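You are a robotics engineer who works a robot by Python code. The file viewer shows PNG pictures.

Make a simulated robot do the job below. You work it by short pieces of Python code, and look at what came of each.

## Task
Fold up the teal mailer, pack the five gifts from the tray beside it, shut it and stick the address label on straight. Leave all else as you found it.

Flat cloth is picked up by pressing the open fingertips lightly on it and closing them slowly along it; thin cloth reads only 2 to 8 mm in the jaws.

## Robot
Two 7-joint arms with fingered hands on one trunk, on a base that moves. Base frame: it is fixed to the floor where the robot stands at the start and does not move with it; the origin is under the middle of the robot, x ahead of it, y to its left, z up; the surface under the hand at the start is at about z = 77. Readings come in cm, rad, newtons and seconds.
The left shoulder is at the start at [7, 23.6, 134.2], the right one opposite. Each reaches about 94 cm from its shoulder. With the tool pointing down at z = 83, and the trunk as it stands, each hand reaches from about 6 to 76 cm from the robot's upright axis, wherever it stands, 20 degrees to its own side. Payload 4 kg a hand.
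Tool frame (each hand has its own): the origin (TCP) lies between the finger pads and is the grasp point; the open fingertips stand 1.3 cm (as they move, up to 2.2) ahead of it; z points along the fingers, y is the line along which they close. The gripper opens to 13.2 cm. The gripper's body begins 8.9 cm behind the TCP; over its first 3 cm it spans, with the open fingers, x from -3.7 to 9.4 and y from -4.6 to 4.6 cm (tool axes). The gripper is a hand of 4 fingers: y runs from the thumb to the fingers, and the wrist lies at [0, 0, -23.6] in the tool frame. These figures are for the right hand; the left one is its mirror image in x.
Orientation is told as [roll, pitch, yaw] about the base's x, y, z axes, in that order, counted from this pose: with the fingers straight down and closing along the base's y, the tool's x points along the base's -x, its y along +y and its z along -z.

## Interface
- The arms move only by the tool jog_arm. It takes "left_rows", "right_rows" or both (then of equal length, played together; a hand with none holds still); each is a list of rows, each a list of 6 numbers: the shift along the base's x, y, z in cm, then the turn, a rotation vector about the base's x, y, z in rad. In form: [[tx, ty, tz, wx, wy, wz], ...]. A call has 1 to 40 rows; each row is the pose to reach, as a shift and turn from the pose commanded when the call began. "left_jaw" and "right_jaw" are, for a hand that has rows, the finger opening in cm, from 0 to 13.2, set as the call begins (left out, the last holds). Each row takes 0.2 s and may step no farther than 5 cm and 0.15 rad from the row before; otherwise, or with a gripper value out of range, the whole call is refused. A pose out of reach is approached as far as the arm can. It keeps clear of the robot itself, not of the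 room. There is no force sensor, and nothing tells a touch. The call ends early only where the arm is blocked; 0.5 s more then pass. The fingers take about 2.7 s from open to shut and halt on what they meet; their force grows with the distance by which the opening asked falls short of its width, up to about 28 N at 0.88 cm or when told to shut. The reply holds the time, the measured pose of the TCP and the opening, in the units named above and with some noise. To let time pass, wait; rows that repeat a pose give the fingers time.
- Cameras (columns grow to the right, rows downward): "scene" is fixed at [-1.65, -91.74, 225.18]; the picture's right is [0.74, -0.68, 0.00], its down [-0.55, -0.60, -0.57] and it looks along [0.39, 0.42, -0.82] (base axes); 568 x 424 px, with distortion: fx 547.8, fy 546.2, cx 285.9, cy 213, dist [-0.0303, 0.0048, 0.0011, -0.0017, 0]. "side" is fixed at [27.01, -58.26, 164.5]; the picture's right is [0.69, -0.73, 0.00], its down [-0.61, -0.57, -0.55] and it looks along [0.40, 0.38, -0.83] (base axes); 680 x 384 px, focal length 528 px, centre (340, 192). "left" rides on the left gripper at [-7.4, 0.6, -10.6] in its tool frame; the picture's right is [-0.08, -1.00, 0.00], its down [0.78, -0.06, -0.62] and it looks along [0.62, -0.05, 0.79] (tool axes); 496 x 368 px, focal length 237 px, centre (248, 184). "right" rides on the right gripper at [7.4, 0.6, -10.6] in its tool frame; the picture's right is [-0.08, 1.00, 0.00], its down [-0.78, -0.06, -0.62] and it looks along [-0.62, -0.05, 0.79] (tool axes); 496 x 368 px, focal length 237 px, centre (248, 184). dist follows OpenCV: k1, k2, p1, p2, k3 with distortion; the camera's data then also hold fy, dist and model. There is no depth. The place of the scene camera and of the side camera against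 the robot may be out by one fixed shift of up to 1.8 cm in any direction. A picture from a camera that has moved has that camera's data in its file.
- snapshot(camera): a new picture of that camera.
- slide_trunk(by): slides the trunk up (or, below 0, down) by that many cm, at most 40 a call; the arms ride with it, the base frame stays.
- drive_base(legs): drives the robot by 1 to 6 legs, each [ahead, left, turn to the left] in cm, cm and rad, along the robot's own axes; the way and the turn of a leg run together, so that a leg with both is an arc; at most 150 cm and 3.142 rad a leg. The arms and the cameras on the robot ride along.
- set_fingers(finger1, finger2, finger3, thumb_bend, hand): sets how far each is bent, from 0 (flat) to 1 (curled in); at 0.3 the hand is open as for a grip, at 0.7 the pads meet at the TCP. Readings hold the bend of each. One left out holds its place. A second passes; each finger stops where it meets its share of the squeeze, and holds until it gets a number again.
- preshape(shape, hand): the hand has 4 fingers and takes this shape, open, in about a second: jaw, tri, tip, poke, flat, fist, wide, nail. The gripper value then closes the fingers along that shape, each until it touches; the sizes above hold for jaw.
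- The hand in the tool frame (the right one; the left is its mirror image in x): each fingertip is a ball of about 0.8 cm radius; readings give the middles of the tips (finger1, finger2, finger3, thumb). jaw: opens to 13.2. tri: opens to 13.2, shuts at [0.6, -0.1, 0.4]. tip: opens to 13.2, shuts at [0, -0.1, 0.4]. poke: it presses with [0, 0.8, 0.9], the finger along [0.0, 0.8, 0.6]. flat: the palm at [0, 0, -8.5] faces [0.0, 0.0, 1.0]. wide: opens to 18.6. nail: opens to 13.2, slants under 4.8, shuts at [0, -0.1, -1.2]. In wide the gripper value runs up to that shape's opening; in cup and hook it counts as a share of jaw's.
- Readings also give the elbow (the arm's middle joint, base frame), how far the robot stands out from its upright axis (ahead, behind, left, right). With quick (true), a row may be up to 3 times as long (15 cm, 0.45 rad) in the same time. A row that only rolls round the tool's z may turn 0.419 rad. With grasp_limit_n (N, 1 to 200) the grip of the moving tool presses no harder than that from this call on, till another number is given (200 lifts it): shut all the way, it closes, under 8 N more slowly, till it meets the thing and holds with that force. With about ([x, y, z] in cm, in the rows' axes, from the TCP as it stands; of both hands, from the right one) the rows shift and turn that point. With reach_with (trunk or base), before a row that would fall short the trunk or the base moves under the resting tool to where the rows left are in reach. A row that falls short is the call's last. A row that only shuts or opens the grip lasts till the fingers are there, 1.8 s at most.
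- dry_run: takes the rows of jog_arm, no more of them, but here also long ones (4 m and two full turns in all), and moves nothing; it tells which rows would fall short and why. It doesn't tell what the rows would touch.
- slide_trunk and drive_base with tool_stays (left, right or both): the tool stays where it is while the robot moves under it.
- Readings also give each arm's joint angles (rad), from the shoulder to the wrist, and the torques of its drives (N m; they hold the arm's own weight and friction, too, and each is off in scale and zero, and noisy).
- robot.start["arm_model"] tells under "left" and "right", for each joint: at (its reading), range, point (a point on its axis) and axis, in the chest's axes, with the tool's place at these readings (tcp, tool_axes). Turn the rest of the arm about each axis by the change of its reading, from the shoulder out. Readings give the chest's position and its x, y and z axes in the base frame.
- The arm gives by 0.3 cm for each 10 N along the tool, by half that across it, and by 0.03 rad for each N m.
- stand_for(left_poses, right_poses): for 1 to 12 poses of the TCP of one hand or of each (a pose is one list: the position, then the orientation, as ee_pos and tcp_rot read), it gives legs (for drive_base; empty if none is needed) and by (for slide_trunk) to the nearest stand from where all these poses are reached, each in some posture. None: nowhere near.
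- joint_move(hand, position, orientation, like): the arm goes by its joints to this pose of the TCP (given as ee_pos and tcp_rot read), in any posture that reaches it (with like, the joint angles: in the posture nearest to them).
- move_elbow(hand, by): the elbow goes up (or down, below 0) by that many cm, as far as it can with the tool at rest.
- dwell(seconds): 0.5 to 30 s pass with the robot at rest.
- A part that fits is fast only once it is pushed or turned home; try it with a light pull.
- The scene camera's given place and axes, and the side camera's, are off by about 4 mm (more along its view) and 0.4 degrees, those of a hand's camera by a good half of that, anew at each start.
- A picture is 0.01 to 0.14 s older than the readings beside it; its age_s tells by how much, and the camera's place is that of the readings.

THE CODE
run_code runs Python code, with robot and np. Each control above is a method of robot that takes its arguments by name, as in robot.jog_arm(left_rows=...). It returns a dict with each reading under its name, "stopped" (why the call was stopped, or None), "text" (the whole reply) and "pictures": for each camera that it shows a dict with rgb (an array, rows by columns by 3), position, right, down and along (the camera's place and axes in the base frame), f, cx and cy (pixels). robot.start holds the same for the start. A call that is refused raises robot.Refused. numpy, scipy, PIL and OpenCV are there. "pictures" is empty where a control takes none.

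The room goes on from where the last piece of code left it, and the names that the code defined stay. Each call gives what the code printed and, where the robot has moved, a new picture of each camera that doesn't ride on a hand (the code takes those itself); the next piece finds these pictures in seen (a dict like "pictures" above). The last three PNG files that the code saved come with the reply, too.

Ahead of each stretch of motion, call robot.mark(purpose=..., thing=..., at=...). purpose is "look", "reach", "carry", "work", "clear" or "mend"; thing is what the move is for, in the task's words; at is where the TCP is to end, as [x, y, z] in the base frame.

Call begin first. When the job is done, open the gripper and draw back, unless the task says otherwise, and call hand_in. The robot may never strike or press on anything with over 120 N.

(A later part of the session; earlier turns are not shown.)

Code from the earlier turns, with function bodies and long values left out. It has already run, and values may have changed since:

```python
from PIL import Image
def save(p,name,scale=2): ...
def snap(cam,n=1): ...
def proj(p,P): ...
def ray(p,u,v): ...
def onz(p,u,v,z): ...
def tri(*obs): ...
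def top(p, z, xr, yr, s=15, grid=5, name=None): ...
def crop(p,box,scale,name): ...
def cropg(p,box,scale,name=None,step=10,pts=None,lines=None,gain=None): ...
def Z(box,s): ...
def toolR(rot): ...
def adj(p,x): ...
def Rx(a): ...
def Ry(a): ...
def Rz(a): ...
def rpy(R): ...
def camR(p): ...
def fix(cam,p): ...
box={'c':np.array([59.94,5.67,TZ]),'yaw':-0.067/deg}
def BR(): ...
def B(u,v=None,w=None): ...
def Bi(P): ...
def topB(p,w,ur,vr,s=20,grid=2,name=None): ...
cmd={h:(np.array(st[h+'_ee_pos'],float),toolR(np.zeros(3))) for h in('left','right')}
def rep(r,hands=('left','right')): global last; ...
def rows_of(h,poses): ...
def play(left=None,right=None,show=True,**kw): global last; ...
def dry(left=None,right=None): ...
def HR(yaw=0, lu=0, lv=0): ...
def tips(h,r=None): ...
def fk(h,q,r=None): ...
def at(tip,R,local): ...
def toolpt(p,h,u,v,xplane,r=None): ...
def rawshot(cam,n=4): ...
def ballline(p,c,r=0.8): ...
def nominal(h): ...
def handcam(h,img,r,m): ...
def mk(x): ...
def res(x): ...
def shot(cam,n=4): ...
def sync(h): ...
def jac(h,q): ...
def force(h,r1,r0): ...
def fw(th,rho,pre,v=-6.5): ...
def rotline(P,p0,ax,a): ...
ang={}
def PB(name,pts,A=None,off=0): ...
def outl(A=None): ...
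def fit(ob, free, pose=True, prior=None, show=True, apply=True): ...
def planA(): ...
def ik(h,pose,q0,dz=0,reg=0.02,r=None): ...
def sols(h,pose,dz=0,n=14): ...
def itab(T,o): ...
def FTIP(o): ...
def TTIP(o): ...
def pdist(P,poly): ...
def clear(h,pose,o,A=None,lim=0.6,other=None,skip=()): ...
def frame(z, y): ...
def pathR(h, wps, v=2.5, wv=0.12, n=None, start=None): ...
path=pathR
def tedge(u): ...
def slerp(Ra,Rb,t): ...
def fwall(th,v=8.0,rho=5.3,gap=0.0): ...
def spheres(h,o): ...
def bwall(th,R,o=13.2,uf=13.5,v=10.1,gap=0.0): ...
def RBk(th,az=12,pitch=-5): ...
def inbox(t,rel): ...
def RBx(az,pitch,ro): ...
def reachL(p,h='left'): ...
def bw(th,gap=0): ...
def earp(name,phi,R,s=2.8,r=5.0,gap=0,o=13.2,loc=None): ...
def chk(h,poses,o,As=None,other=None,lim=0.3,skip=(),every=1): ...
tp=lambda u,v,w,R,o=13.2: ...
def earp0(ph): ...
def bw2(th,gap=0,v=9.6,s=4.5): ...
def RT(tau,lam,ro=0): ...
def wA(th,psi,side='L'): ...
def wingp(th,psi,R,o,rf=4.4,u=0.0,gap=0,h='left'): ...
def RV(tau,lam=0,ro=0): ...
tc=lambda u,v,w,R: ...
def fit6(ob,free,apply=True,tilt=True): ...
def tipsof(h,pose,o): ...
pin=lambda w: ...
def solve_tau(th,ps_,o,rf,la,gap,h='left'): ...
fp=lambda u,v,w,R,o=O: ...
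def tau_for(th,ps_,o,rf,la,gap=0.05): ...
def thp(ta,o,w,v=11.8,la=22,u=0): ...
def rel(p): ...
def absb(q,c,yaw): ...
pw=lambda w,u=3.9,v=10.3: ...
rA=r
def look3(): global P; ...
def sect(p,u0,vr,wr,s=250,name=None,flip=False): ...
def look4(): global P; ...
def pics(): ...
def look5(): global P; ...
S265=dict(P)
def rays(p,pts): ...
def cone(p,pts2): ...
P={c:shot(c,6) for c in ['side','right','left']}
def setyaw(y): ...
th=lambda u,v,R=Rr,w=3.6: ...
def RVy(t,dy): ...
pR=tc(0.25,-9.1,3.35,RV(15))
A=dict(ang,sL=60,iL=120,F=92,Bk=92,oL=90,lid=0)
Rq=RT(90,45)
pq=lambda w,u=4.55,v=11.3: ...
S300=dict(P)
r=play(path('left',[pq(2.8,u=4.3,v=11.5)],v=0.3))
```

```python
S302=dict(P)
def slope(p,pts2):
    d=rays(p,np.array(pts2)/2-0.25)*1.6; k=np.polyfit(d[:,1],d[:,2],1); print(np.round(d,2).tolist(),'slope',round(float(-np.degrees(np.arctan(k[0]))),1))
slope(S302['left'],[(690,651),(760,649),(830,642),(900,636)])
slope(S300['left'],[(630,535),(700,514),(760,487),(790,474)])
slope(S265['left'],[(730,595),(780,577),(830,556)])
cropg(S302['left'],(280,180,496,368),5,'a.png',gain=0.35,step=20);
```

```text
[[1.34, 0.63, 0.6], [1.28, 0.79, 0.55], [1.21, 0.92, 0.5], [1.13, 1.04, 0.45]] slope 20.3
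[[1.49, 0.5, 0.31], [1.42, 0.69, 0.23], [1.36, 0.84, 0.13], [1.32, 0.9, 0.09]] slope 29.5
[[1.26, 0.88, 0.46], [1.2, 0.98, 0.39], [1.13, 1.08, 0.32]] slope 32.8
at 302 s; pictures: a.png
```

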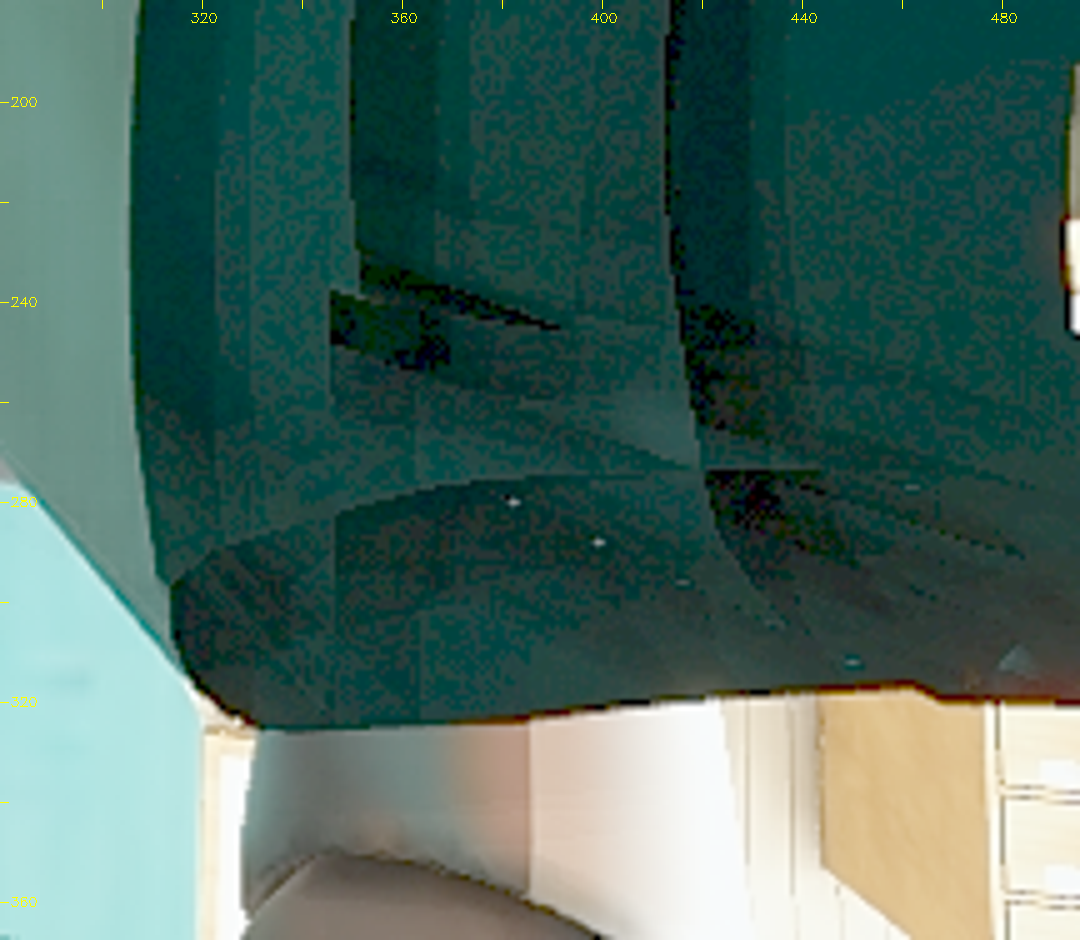

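```python
r=play(path('left',[pq(1.3,u=3.9,v=11.45)],v=0.25)); rep(r,['right'])
print(r['left_bend'],r['left_fingertips']); print(np.round(Bi(tips('left')),2)); print(np.round(Bi(tips('right')),2)); print('F',force('left',r,rA).round(1))
look5(); sect(P['left'],-6.4,(9.8,12.4),(5.6,7.4),380,'c.png');
```

```text
left pos [53.94 24.   81.14] err [ 0.63 -0.81  2.74] roterr [-0.009 -0.019  0.001] w 2.74 box [ 4.7  10.8   4.04]
   q [1.414, 0.66, -2.112, 2.072, -0.356, -1.045, 0.627] tau [-13.15, 10.1, -13.88, -3.98, -11.46, 2.65, 0.69]
['clock: 303.5', "left joints allow a turn about the tool's z of: [4.014, -4.887]"]
right pos [45.06  5.89 80.53] err [-0.2   0.34  0.08] roterr [ 0.007 -0.002  0.014] w 13.31 box [-0.02 -8.82  3.43]
   q [0.332, 0.965, -0.942, 1.728, -0.45, 0.51, 2.11] tau [10.07, 13.02, 8.35, 0.47, 0.7, -0.63, 0.01]
['clock: 303.5', "left joints allow a turn about the tool's z of: [4.014, -4.887]"]
[0.7, 0.71, 0.97, 0.61] [[-2.31, 0.83, 0.32], [0.06, 0.7, 0.17], [2.33, -2.16, -4.18], [0.0, -2.69, 0.49]]
[[ 3.33  9.96  2.16]
 [ 4.86 10.1   3.97]
 [ 3.29 12.97  8.61]
 [ 5.05 13.48  3.69]]
[[ 7.7  -7.72  5.53]
 [ 7.29 -8.17  3.25]
 [ 7.31 -8.81  1.06]
 [-8.23 -8.91  3.38]]
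F [ 15.6 -20.3  47. ]
at 304 s; pictures: scene, side, a.png, b.png, c.png
```

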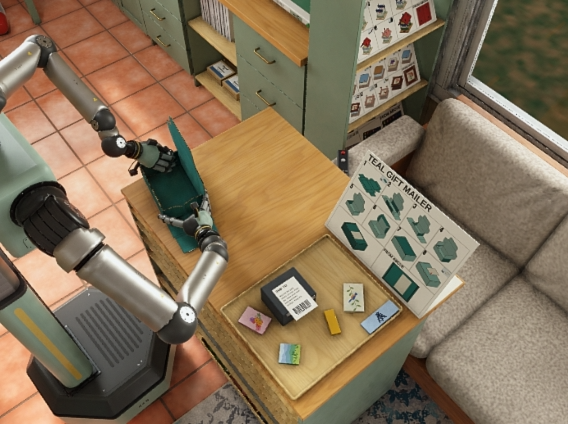

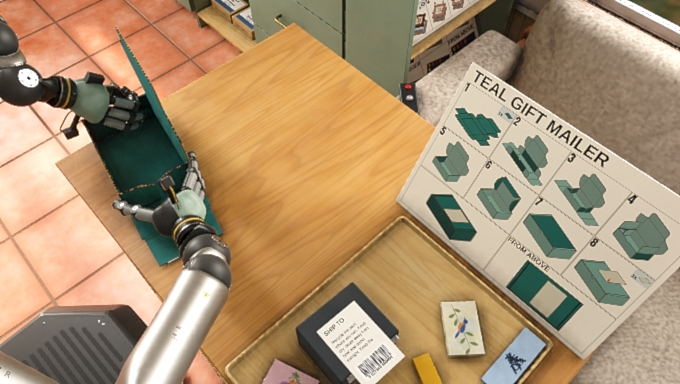

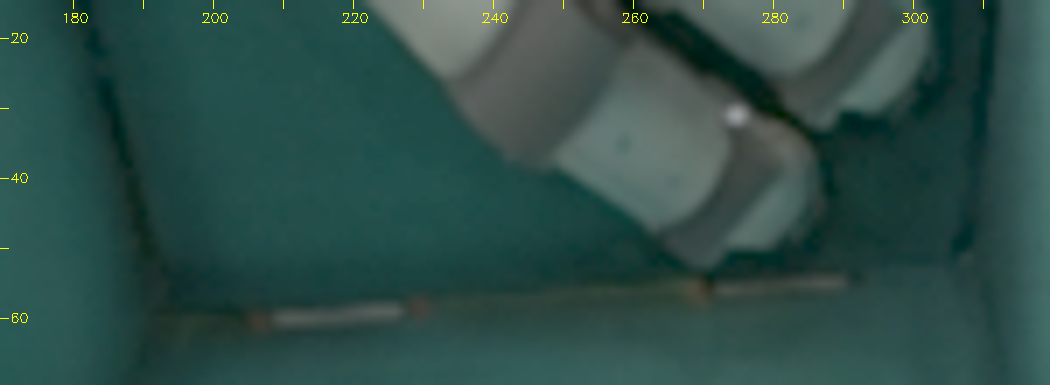

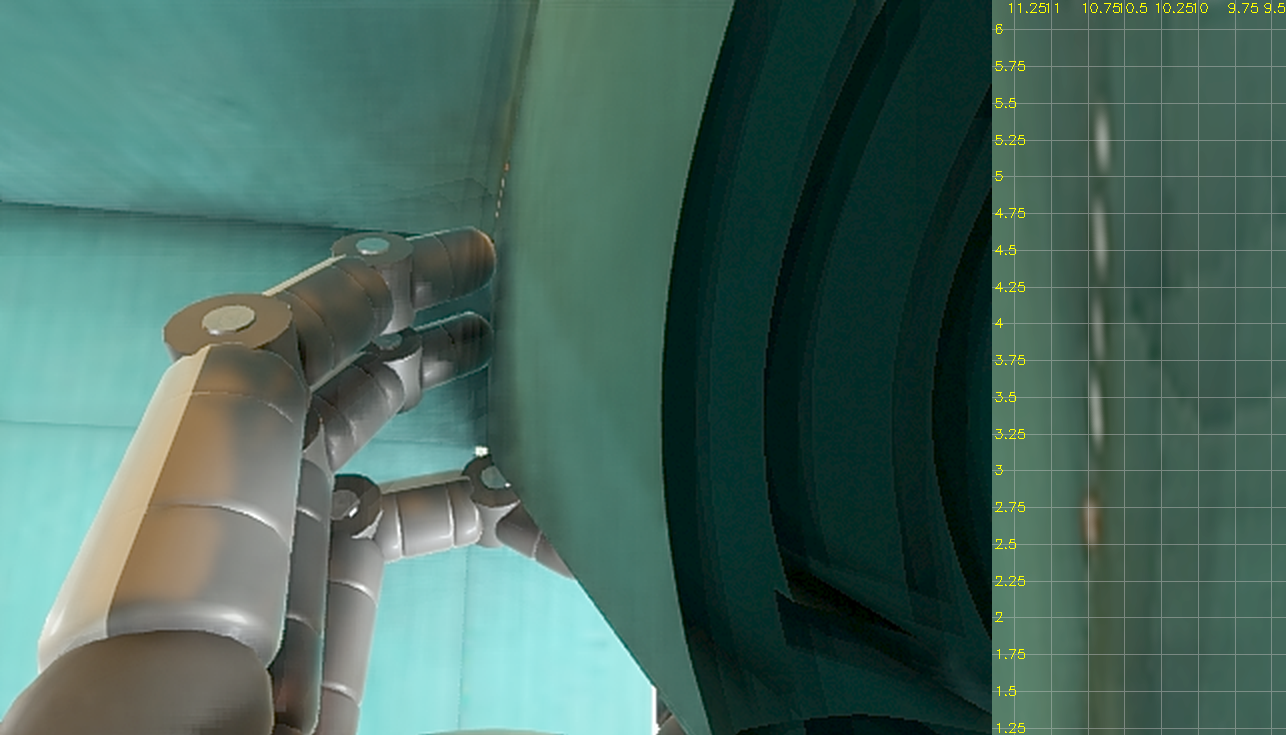

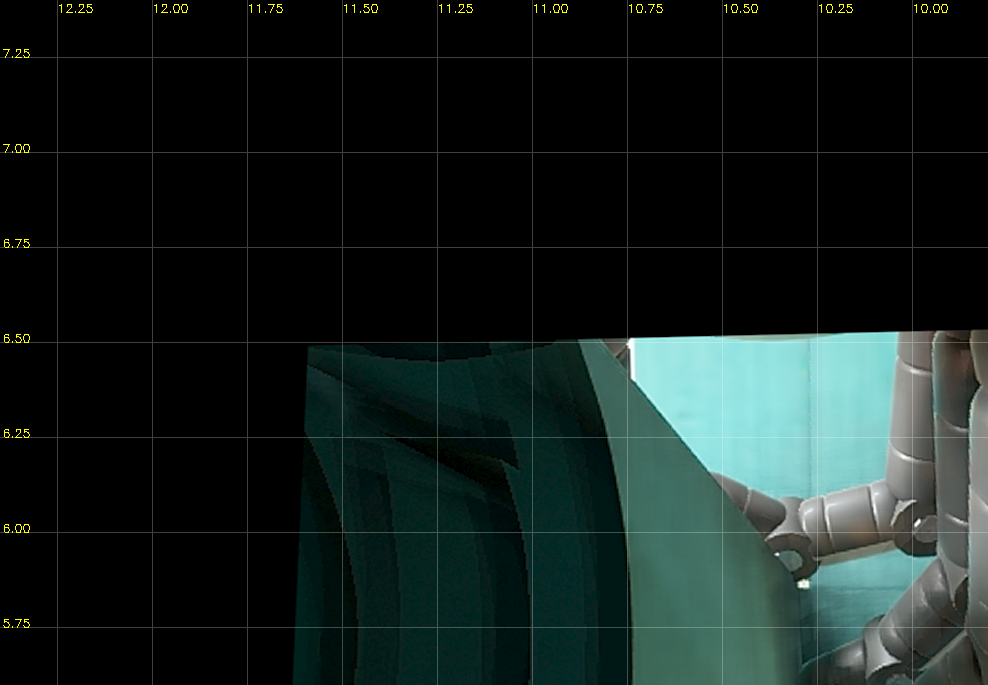

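```python
S304=dict(P)
im=cropg(S304['left'],(330,260,496,368),6,'a.png',gain=0.3,step=10)
ims=[cropg(S[k],(190,44,310,66),8,gain=0.45) for S,k in((S300,'right'),(S302,'right'),(S304,'right'))]
Image.fromarray(np.vstack(ims)).save('b.png')
slope(S304['left'],[(750,728),(800,719),(860,715),(920,720),(980,732)])
slope(S302['left'],[(680,567),(740,555),(800,550)])
```

```text
[[1.21, 0.74, 0.73], [1.18, 0.84, 0.69], [1.12, 0.94, 0.64], [1.06, 1.03, 0.62], [1.0, 1.1, 0.6]] slope 20.9
[[1.41, 0.63, 0.4], [1.36, 0.78, 0.34], [1.29, 0.9, 0.3]] slope 19.8
at 304 s; pictures: a.png, b.png
```

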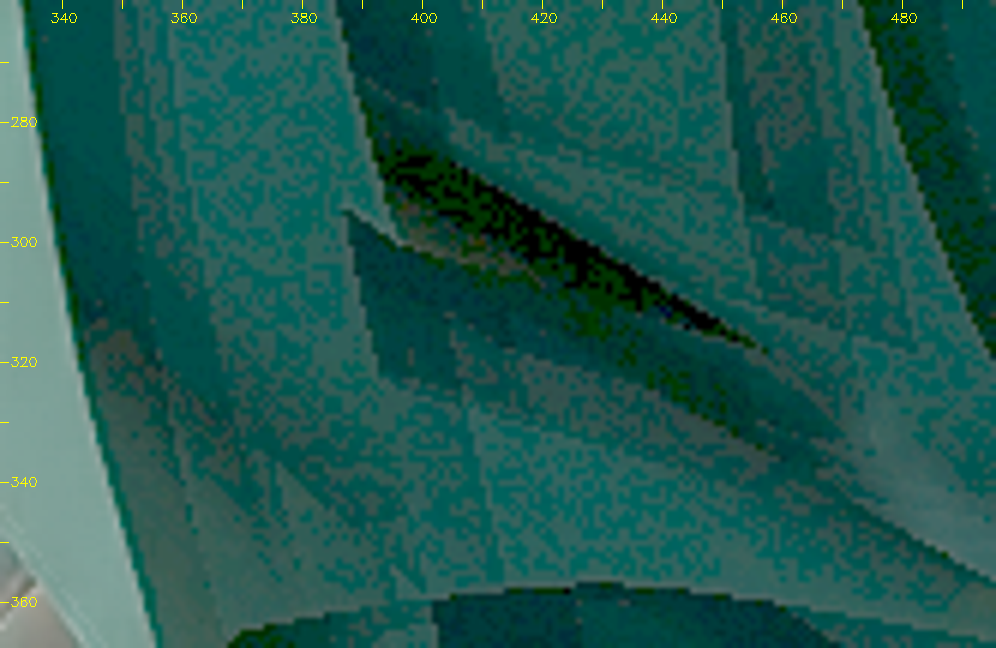

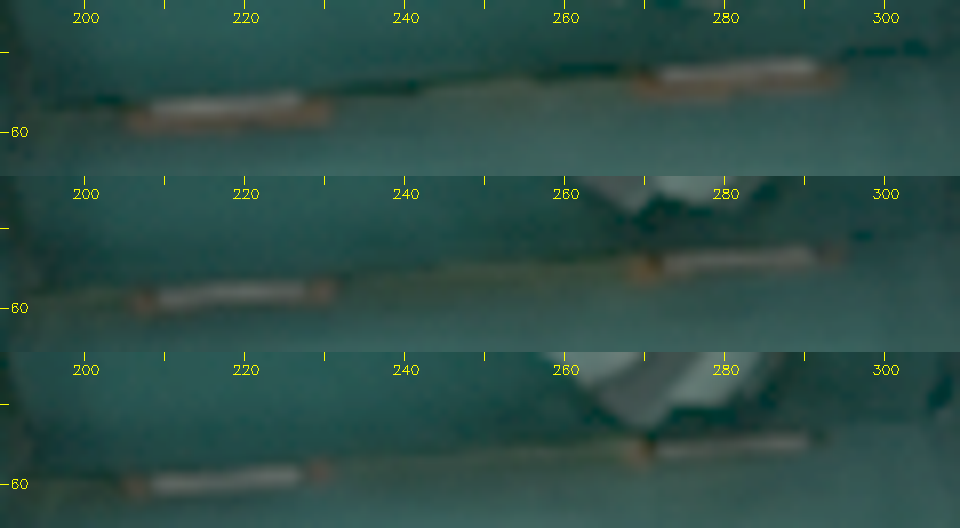

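```python
r=play(path('left',[pq(4.0,u=4.5,v=11.3)],v=0.8),grasp_limit_n=10,show=False)
r=robot.set_fingers(thumb_bend=0.71,hand='left'); last=r; print(r['left_fingertips'])
r=play(path('left',[pq(4.15,u=4.5,v=10.85)],n=2),show=False)
r=play(None,[cmd['right']]*3,right_jaw=14.5,grasp_limit_n=2); rep(r,['left'])
print(r['left_bend'],r['left_fingertips']); print(np.round(Bi(tips('left')),2)); print(np.round(Bi(tips('right')),2)); print('F',force('left',r,rA).round(1))
look5(); cropg(P['right'],(40,0,440,260),3,'a.png',gain=0.6); cropg(S304['right'],(40,0,440,260),3,'c.png',gain=0.6);
```

```text
[[-2.3, 0.98, 0.5], [0.01, 0.92, 0.32], [2.25, -1.99, -3.86], [-0.04, -1.26, 0.37]]
right pos [45.22  5.45 80.34] err [-0.04 -0.1  -0.11] roterr [0.001 0.003 0.009] w 14.44 box [ 0.23 -9.21  3.24]
   q [0.319, 0.979, -0.937, 1.738, -0.442, 0.508, 2.114] tau [11.5, 8.64, 9.38, 4.13, 1.49, 0.26, -0.01]
['clock: 309.1', "right joints allow a turn about the tool's z of: [1.222, -5.411]"]
left pos [53.78 24.09 81.34] err [ 0.02 -0.01  0.09] roterr [-0.007  0.004 -0.001] w 1.7 box [ 4.52 10.85  4.24]
   q [1.405, 0.67, -2.068, 2.089, -0.445, -1.042, 0.675] tau [16.81, 0.98, 8.05, 2.01, 1.05, -0.05, 0.02]
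['clock: 309.1', "right joints allow a turn about the tool's z of: [1.222, -5.411]"]
[0.7, 0.7, 0.97, 0.69] [[-2.28, 0.92, 0.41], [0.01, 0.92, 0.32], [2.25, -1.99, -3.86], [0.02, -1.2, 0.44]]
[[ 3.19  9.92  2.35]
 [ 4.75  9.93  4.03]
 [ 3.39 12.87  8.55]
 [ 4.85 12.05  3.93]]
[[ 8.35 -8.44  5.48]
 [ 8.4  -8.96  3.16]
 [ 8.36 -9.48  1.03]
 [-8.18 -9.4   3.29]]
F [ 0.8  4.  -0.6]
at 309 s; pictures: scene, side, b.png, a.png, c.png
```

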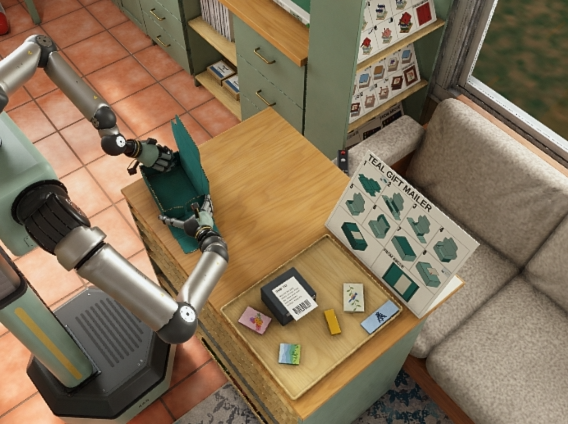

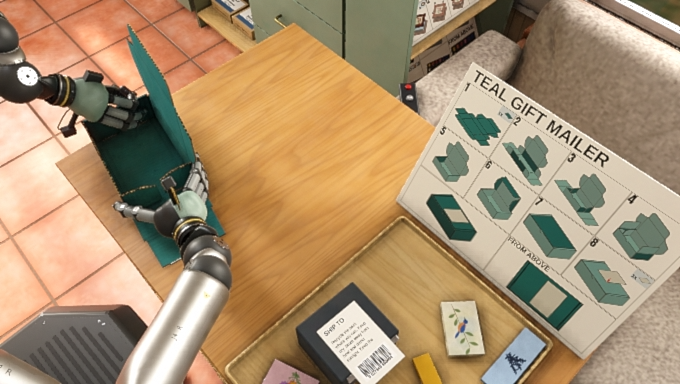

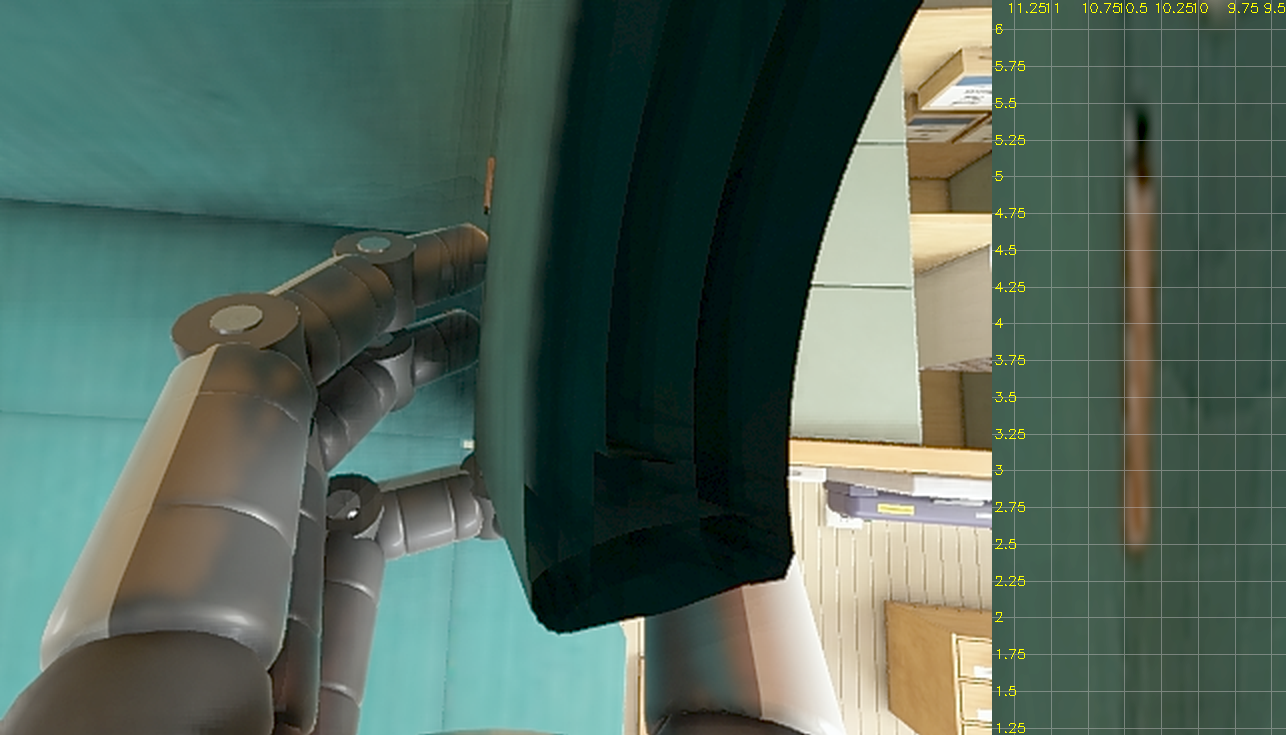

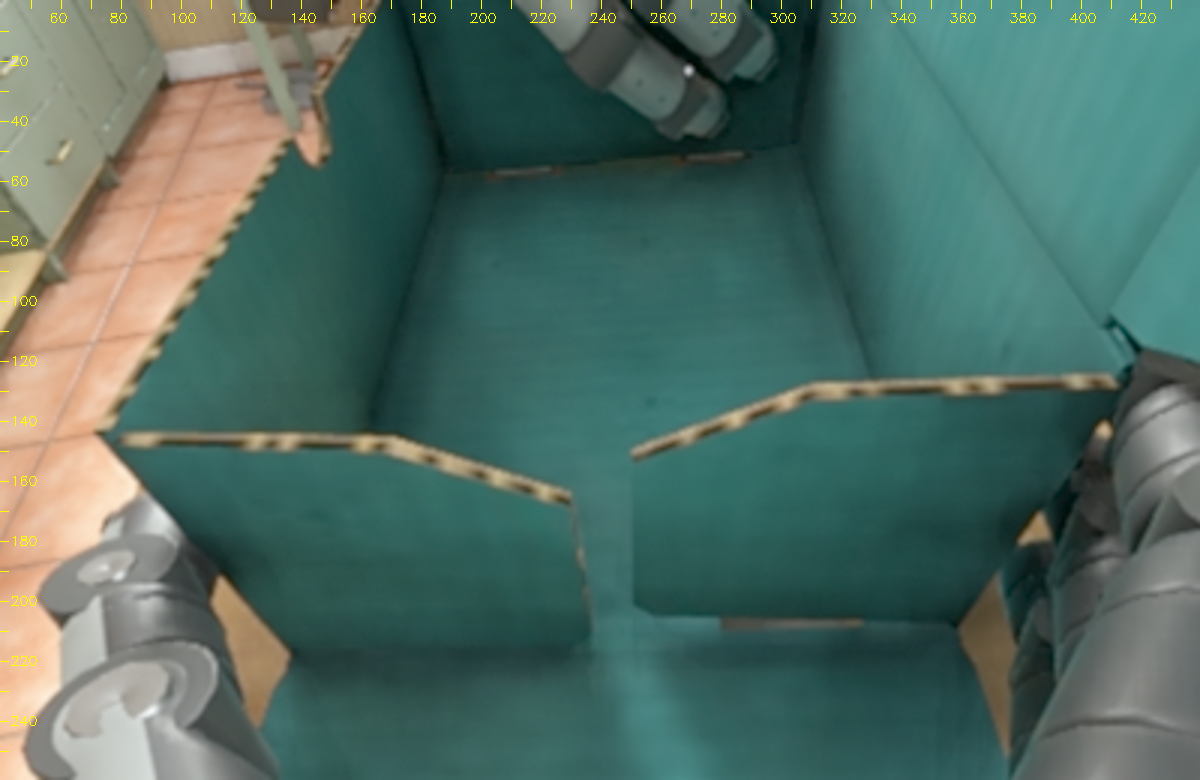

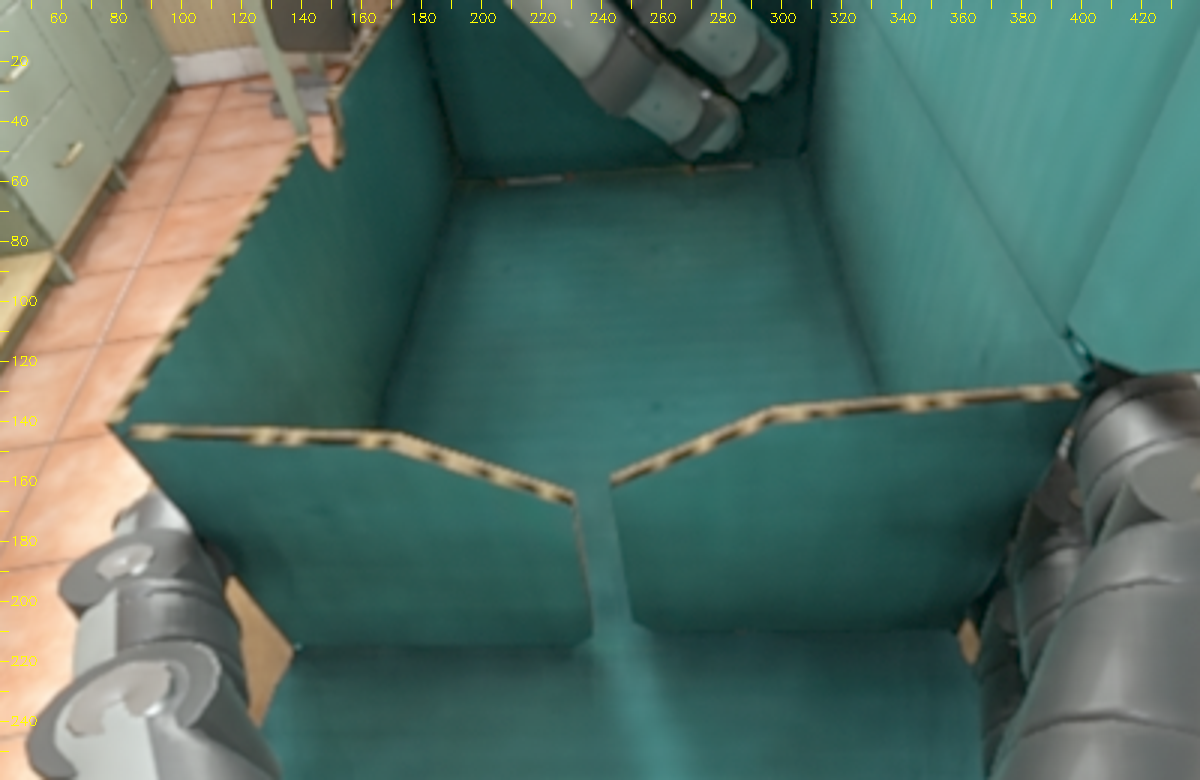

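```python
S309=dict(P); p=P['right']; zr=Z((40,0),3)
slope(P['left'],[(575,630),(640,616),(700,597)])
ob=[(p,zr(104,432),'F',[(-13.5,-10.5)]),(p,zr(293,652),'F',[(-7.1,-10.55)]),(p,zr(958,622),'Bk',[(7.1,-10.55)]),(p,zr(1135,358),'Bk',[(13.45,-10.5)]),
(p,zr(571,498),'eFR',[(-11.65,-16.95)]),(p,zr(591,632),'eFR',[(-7.7,-16.95)]),(p,zr(633,456),'eBR',[(11.65,-16.95)]),(p,zr(636,603),'eBR',[(7.7,-16.95)]),
(p,zr(392,442),'eFR',[(-13.05,-14.5)]),(p,zr(812,388),'eBR',[(13.05,-14.5)]),(p,zr(291,141),'F',[(-13.5,-1.1)]),(p,zr(318,92),'F',[(-13.5,1.1)]),
(p,zr(372,425),'floor',[(-6.82,10.2),(-6.82,-10)]),(p,zr(870,372),'floor',[(6.82,10.2),(6.82,-10)]),(p,zr(523,174),'slotLb',[(-3.7,10.17)]),(p,zr(714,158),'slotLa',[(3.7,10.17)]),
(p,zr(1020,215),'Bk',[(13.45,10),(13.45,-10)]),(p,zr(915,60),'Bk',[(13.45,10),(13.45,-10)])]
c,Rb=fit6(ob,['F','Bk','eFR','eBR'],apply=True,tilt=False); ang.update(sL=67,iL=113,oL=90,lid=0)
print(np.round(Bi(tips('left')),2),[round(float(tedge(u)),2) for u in(-7,0,7)])
o=1.5
for t in (55,62):
    R=RV(t); T3=np.array([-2.3,FTIP(o)[1],FTIP(o)[2]])
    q=at(B([1.0,-1.0,1.0]),R,T3)
    print(t,np.round(Bi(q[0]),2),np.round(tipsof('right',q,o)[0],1).tolist(),{k:v for k,v in clear('right',q,o,lim=0.9,other=('left',cmd['left'],1.0)).items() if not k.startswith('stub')})
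```

```text
[[1.45, 0.34, 0.58], [1.42, 0.52, 0.52], [1.38, 0.68, 0.45]] slope 21.3
c [46.96 14.91 77.09] yaw -12.77 roll,pitch [-0. -0.] {'F': 92.0, 'Bk': 87.5, 'eFR': 89.2, 'eBR': 92.2} res [-0.3 -1.4 -0.2  0.8  0.   0.9 -2.9  2.5  0.9  1.1  0.5 -0.6  0.4  1.2  0.8 -0.9  0.3 -0.5 -0.  -0.3 -0.6 -4.2 -1.1 -1.6 -2.1  0.   0.1  0.  -1.1 -0.1 -0.2 -0.1  1.5  0.   1.7  0. ]
[[ 3.29  9.52  2.35]
 [ 4.85  9.54  4.03]
 [ 3.49 12.48  8.55]
 [ 4.94 11.66  3.93]] [11.9, 13.0, 14.1]
55 [-0.54  0.6   2.73] [[1.0, 2.8, 3.6], [1.0, 0.9, 2.3], [1.0, -1.0, 1.0], [-2.3, 0.8, 2.4]] {'f3dist/floor': 0.32, 'f3tip/floor': -0.02, 'thprox/F': 0.59, 'thmid/F': 0.19, 'f3dist/table': 0.54, 'f3tip/table': 0.2, 'f1tip/other f1mid': 2.38}
62 [-0.54  0.8   2.52] [[1.0, 3.1, 3.2], [1.0, 1.0, 2.1], [1.0, -1.0, 1.0], [-2.3, 1.0, 2.2]] {'f3dist/floor': 0.34, 'f3tip/floor': -0.02, 'thprox/F': 0.63, 'thmid/F': 0.18, 'f3dist/table': 0.56, 'f3tip/table': 0.2, 'f1tip/other f1mid': 2.33}
at 309 s; pictures: none, as the robot has not moved
```

```python
o=1.5; Rpn=RV(58); T3=np.array([-2.3,FTIP(o)[1],FTIP(o)[2]])
pinR=lambda w,u=1.2,v=-2.5: at(B([u,v,w]),Rpn,T3)
a1=path('right',[tc(0.1,-13.3,3.7,RV(17))],v=1.3)
a2=path('right',[tc(-0.8,-14.2,5.2,RV(22)),tc(-1.0,-12.8,10.0,RV(38)),tc(-0.5,-6,10.0,RV(52)),pinR(2.6)],v=1.5,wv=0.08,start=a1[-1])
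os_=[max(1.5,15.5-0.98*max(0,i-1)) for i in range(len(a2))]
print(len(a1),len(a2)); chk('right',a2,os_,other=('left',cmd['left'],1.0),lim=0.5)
print(np.round(Bi(pinR(1)[0]),2)); r=dry(None,a1+a2+[pinR(0.3)])
```

```text
4 17
0 [ -0.1 -13.5   3.9] {}
1 [ -0.7 -14.1   4.7] {}
2 [ -0.8 -14.2   6. ] {'f1dist/dR': 0.06, 'f1tip/dR': -0.14}
3 [ -0.9 -13.9   7.8] {'f1mid/dR': 0.37, 'f1dist/dR': -0.21, 'f1tip/dR': -0.28}
4 [ -0.9 -13.4   9.3] {'f1dist/dR': 0.36, 'f1tip/dR': 0.34, 'f2dist/dR': 0.29, 'f2tip/dR': 0.26}
5 [ -1.  -12.8  10. ] {}
6 [ -1.  -11.8  10. ] {}
7 [ -0.9 -10.3  10. ] {}
8 [-0.7 -8.5 10. ] {}
9 [-0.6 -6.9 10. ] {}
10 [-0.5 -5.6 10. ] {}
11 [-0.4 -4.4  9.5] {}
12 [-0.4 -3.4  8.5] {}
13 [-0.4 -2.4  7.2] {}
14 [-0.3 -1.5  5.7] {}
15 [-0.3 -1.   4.6] {}
16 [-0.3 -0.8  4.2] {}
[-0.34 -0.81  2.64]
every row is in reach
right fingertips at the last pose, as now bent (base frame): [[54.8, 14.4, 80.1], [54.4, 12.5, 78.8], [53.9, 10.6, 77.6], [38.2, 16.0, 79.1]]
at 309 s; pictures: scene, side
```

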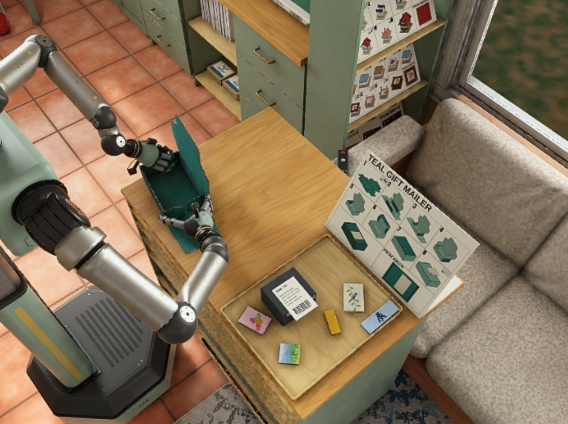

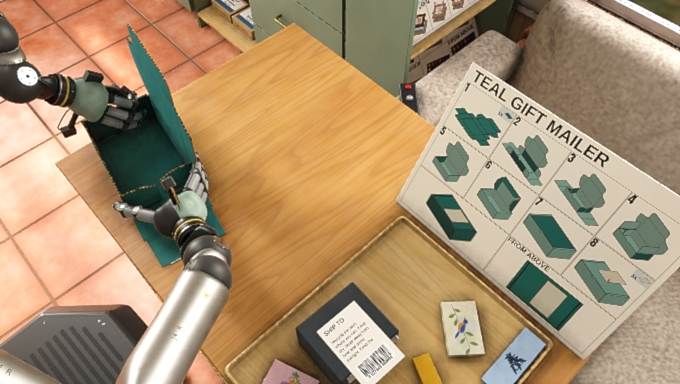

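```python
a2=path('right',[tc(-2.0,-14.3,4.8,RV(21)),tc(-2.2,-13.2,10.0,RV(38)),tc(-0.6,-6,10.0,RV(52))],v=1.5,wv=0.08,start=a1[-1])
os_=[max(1.5,15.5-0.98*max(0,i-1)) for i in range(len(a2))]; chk('right',a2[:6],os_,lim=0.5)
r=play([cmd['left']],grasp_limit_n=26,show=False)
r=robot.set_fingers(finger2=0.75,thumb_bend=0.72,hand='left'); last=r; print(r['left_fingertips'])
robot.mark(purpose='reach',thing='floor of the teal mailer, to pin it',at=list(map(float,pinR(0.4)[0])))
r=play(None,[cmd['right']]+a1,right_jaw=15.8,grasp_limit_n=20,show=False)
r=play(None,a2,right_jaw=1.5); rep(r,['left']); print(r['right_fingertips'],r['left_fingertips'])
P={c:shot(c,6) for c in ['side','right','left']}
cropg(P['right'],(0,0,496,368),2,'a.png',gain=0.6,step=20,lines=outl())
cropg(P['side'],(60,0,260,290),3,'b.png',gain=0.6,lines=outl())
Image.fromarray((255*(P['left']['rgb']/255.)**0.5).astype(np.uint8)).resize((992,736),Image.LANCZOS).save('c.png')
```

```text
0 [ -0.3 -13.5   3.8] {}
1 [ -1.4 -14.    4.2] {}
2 [ -2.  -14.3   5.1] {}
3 [ -2.  -14.1   6.8] {}
4 [ -2.1 -13.8   8.8] {}
5 [ -2.2 -13.3   9.9] {}
[[-2.34, 0.98, 0.38], [-0.02, 1.01, 0.22], [2.25, -1.99, -3.86], [0.0, -1.09, 0.39]]
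right pos [45.06  9.08 87.1 ] err [ 0.01 -0.11  0.  ] roterr [-0.003  0.007 -0.001] w 1.94 box [-0.57 -6.1  10.  ]
   q [0.764, 0.846, -0.932, 2.107, -1.159, -0.225, 2.719] tau [14.16, 4.15, 9.46, 2.79, 1.45, -0.26, 0.01]
['clock: 316.1', "right joints allow a turn about the tool's z of: [0.349, -5.76]"]
left pos [53.74 24.09 81.34] err [-0.02 -0.01  0.09] roterr [-0.009  0.007 -0.   ] w 1.56 box [ 4.58 10.45  4.24]
   q [1.405, 0.67, -2.068, 2.091, -0.443, -1.042, 0.677] tau [17.1, 1.62, 7.55, 1.14, 0.65, -0.38, -0.13]
['clock: 316.1', "right joints allow a turn about the tool's z of: [0.349, -5.76]"]
[[2.29, 1.67, 0.49], [-0.05, 1.58, 0.5], [-2.27, 1.64, 0.47], [0.03, -2.12, 0.39]] [[-2.34, 0.98, 0.38], [-0.05, 1.09, 0.35], [2.25, -1.99, -3.86], [0.01, -0.99, 0.28]]
at 316 s; pictures: scene, side, a.png, b.png, c.png
```

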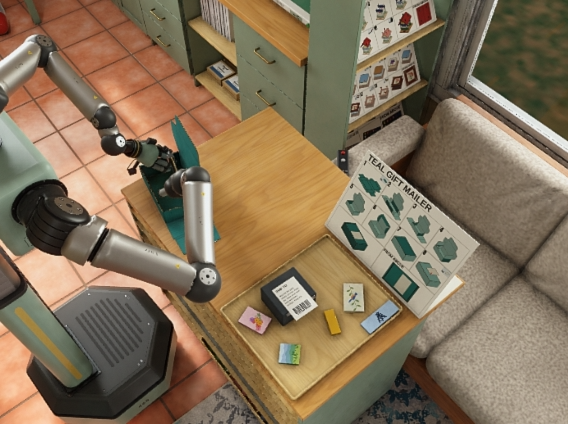

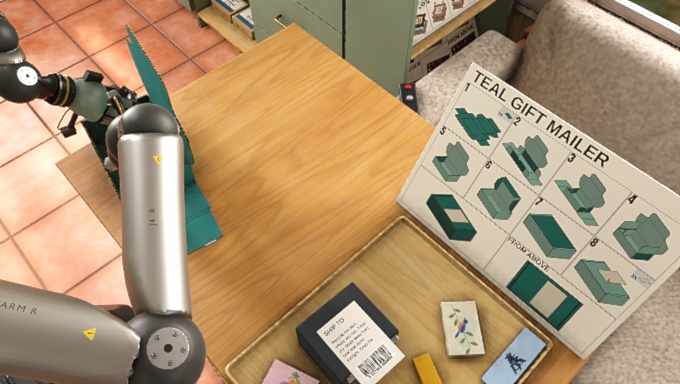

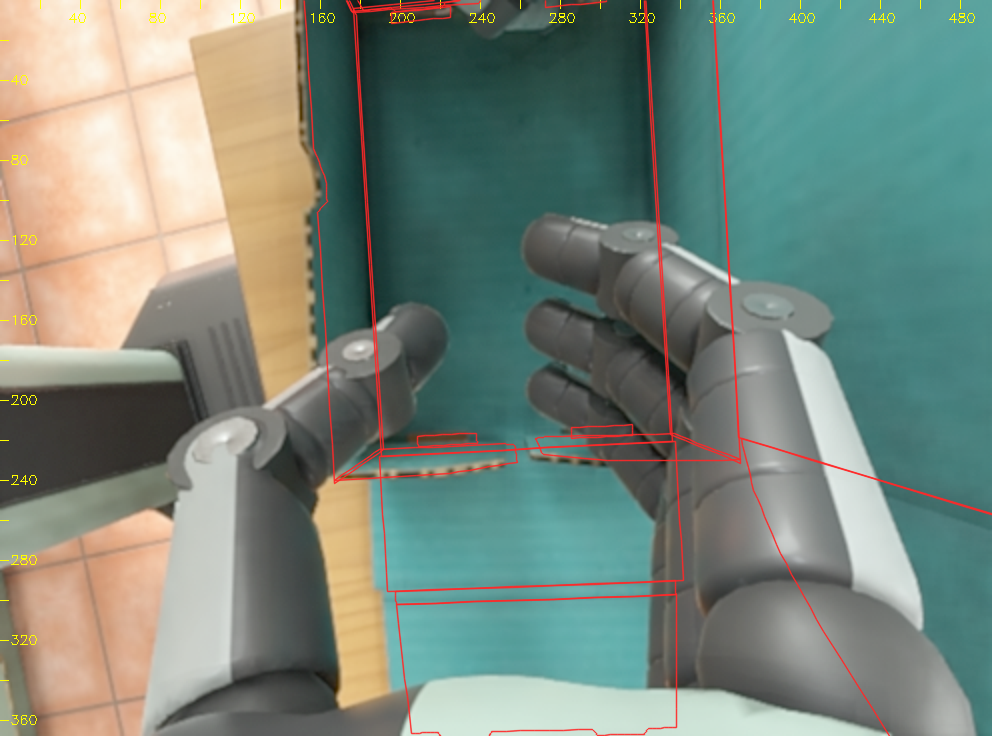

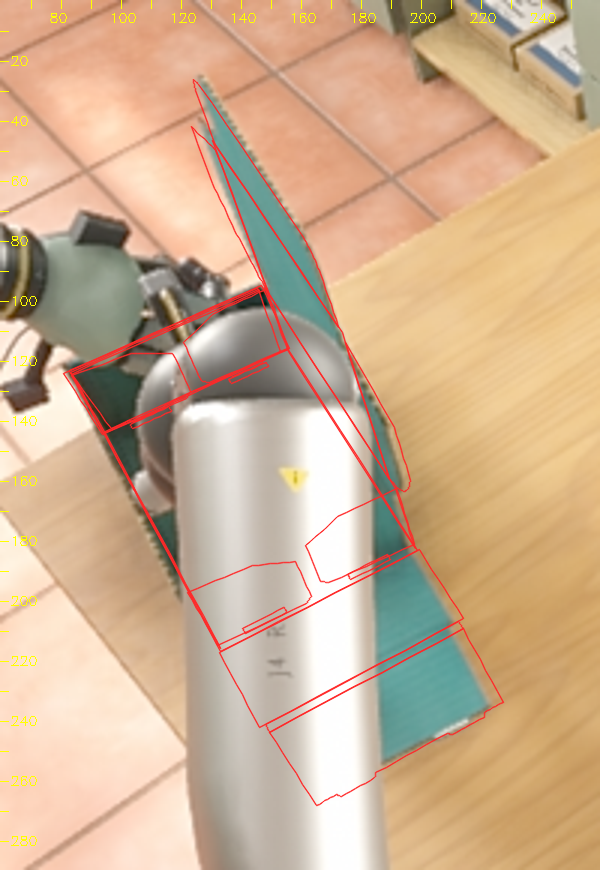

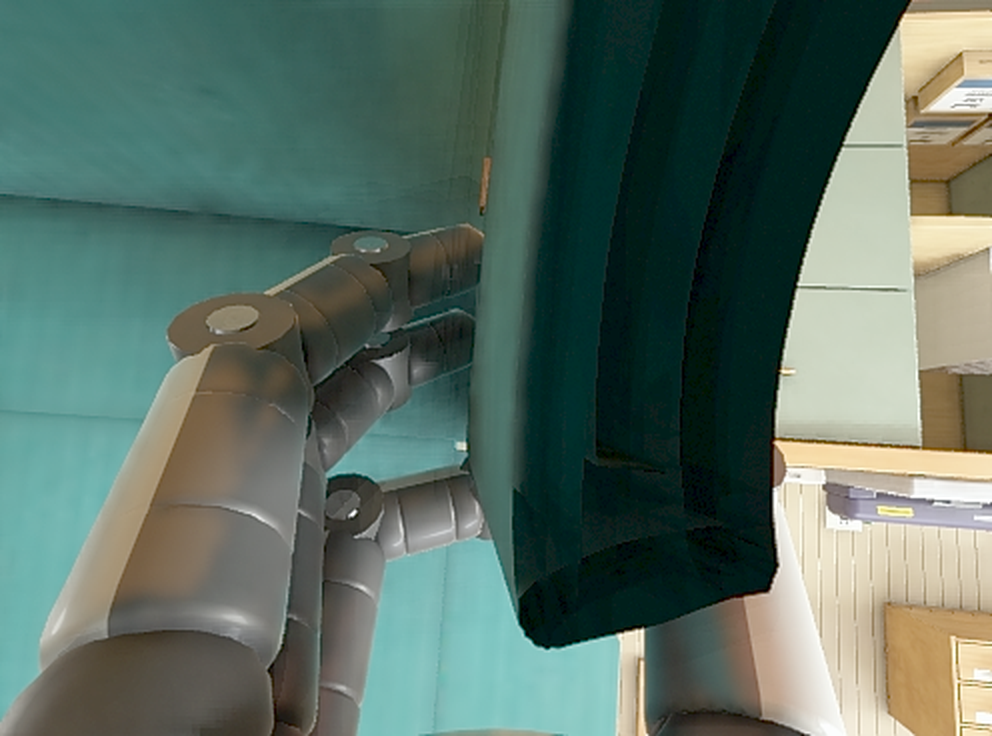

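```python
piv=B([4.7,10.6,0])
def setyaw(y): box['yaw']=y; box['c']=piv-Rz(y)@np.array([4.7,10.6,0])
setyaw(-14.0); Rpn=RV(57); T3=np.array([-2.27,1.64,0.47])
pinR=lambda w,u=1.4,v=-2.5: at(B([u,v,w]),Rpn,T3)
a3=path('right',[pinR(3.2),pinR(1.4)],v=1.4); a3+=path('right',[pinR(0.35)],n=3,start=a3[-1])
r=dry(None,a3)
if 'every row' in r['text']:
    r=play(None,a3[:-3],show=False); rR0=r
    r=play(None,a3[-3:]); print('F',force('right',r,rR0).round(1)); print(np.round(Bi(tips('right')),2))
    P={c:shot(c,6) for c in ['right','left']}; Sa=dict(P)
    cropg(P['right'],(0,0,496,368),2,'a.png',gain=0.6,step=20,lines=outl())
    cropg(P['right'],(0,0,250,280),4,'b.png',gain=0.6,step=20)
    Image.fromarray((255*(P['left']['rgb']/255.)**0.5).astype(np.uint8)).resize((992,736),Image.LANCZOS).save('c.png')
```

```text
every row is in reach
right fingertips at the last pose, as now bent (base frame): [[48.4, 16.0, 79.9], [47.9, 14.2, 78.6], [47.5, 12.3, 77.4], [44.3, 15.0, 78.7]]
right pos [46.63 14.43 79.86] err [0.3  0.14 0.78] roterr [ 0.004 -0.01  -0.   ] w 1.61 box [ 0.02 -0.64  2.76]
   q [0.759, 0.641, -1.079, 1.901, -1.1, -0.415, 2.642] tau [8.89, 2.24, 2.58, 0.77, -0.98, -0.54, 0.15]
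['clock: 319.2', "right joints allow a turn about the tool's z of: [0.349, -5.934]"]
F [ 1.6 -3.  16.3]
[[ 1.47  1.56  3.57]
 [ 1.59 -0.36  2.32]
 [ 1.25 -2.43  1.27]
 [-1.66 -0.45  2.38]]
at 319 s; pictures: scene, side, a.png, b.png, c.png
```

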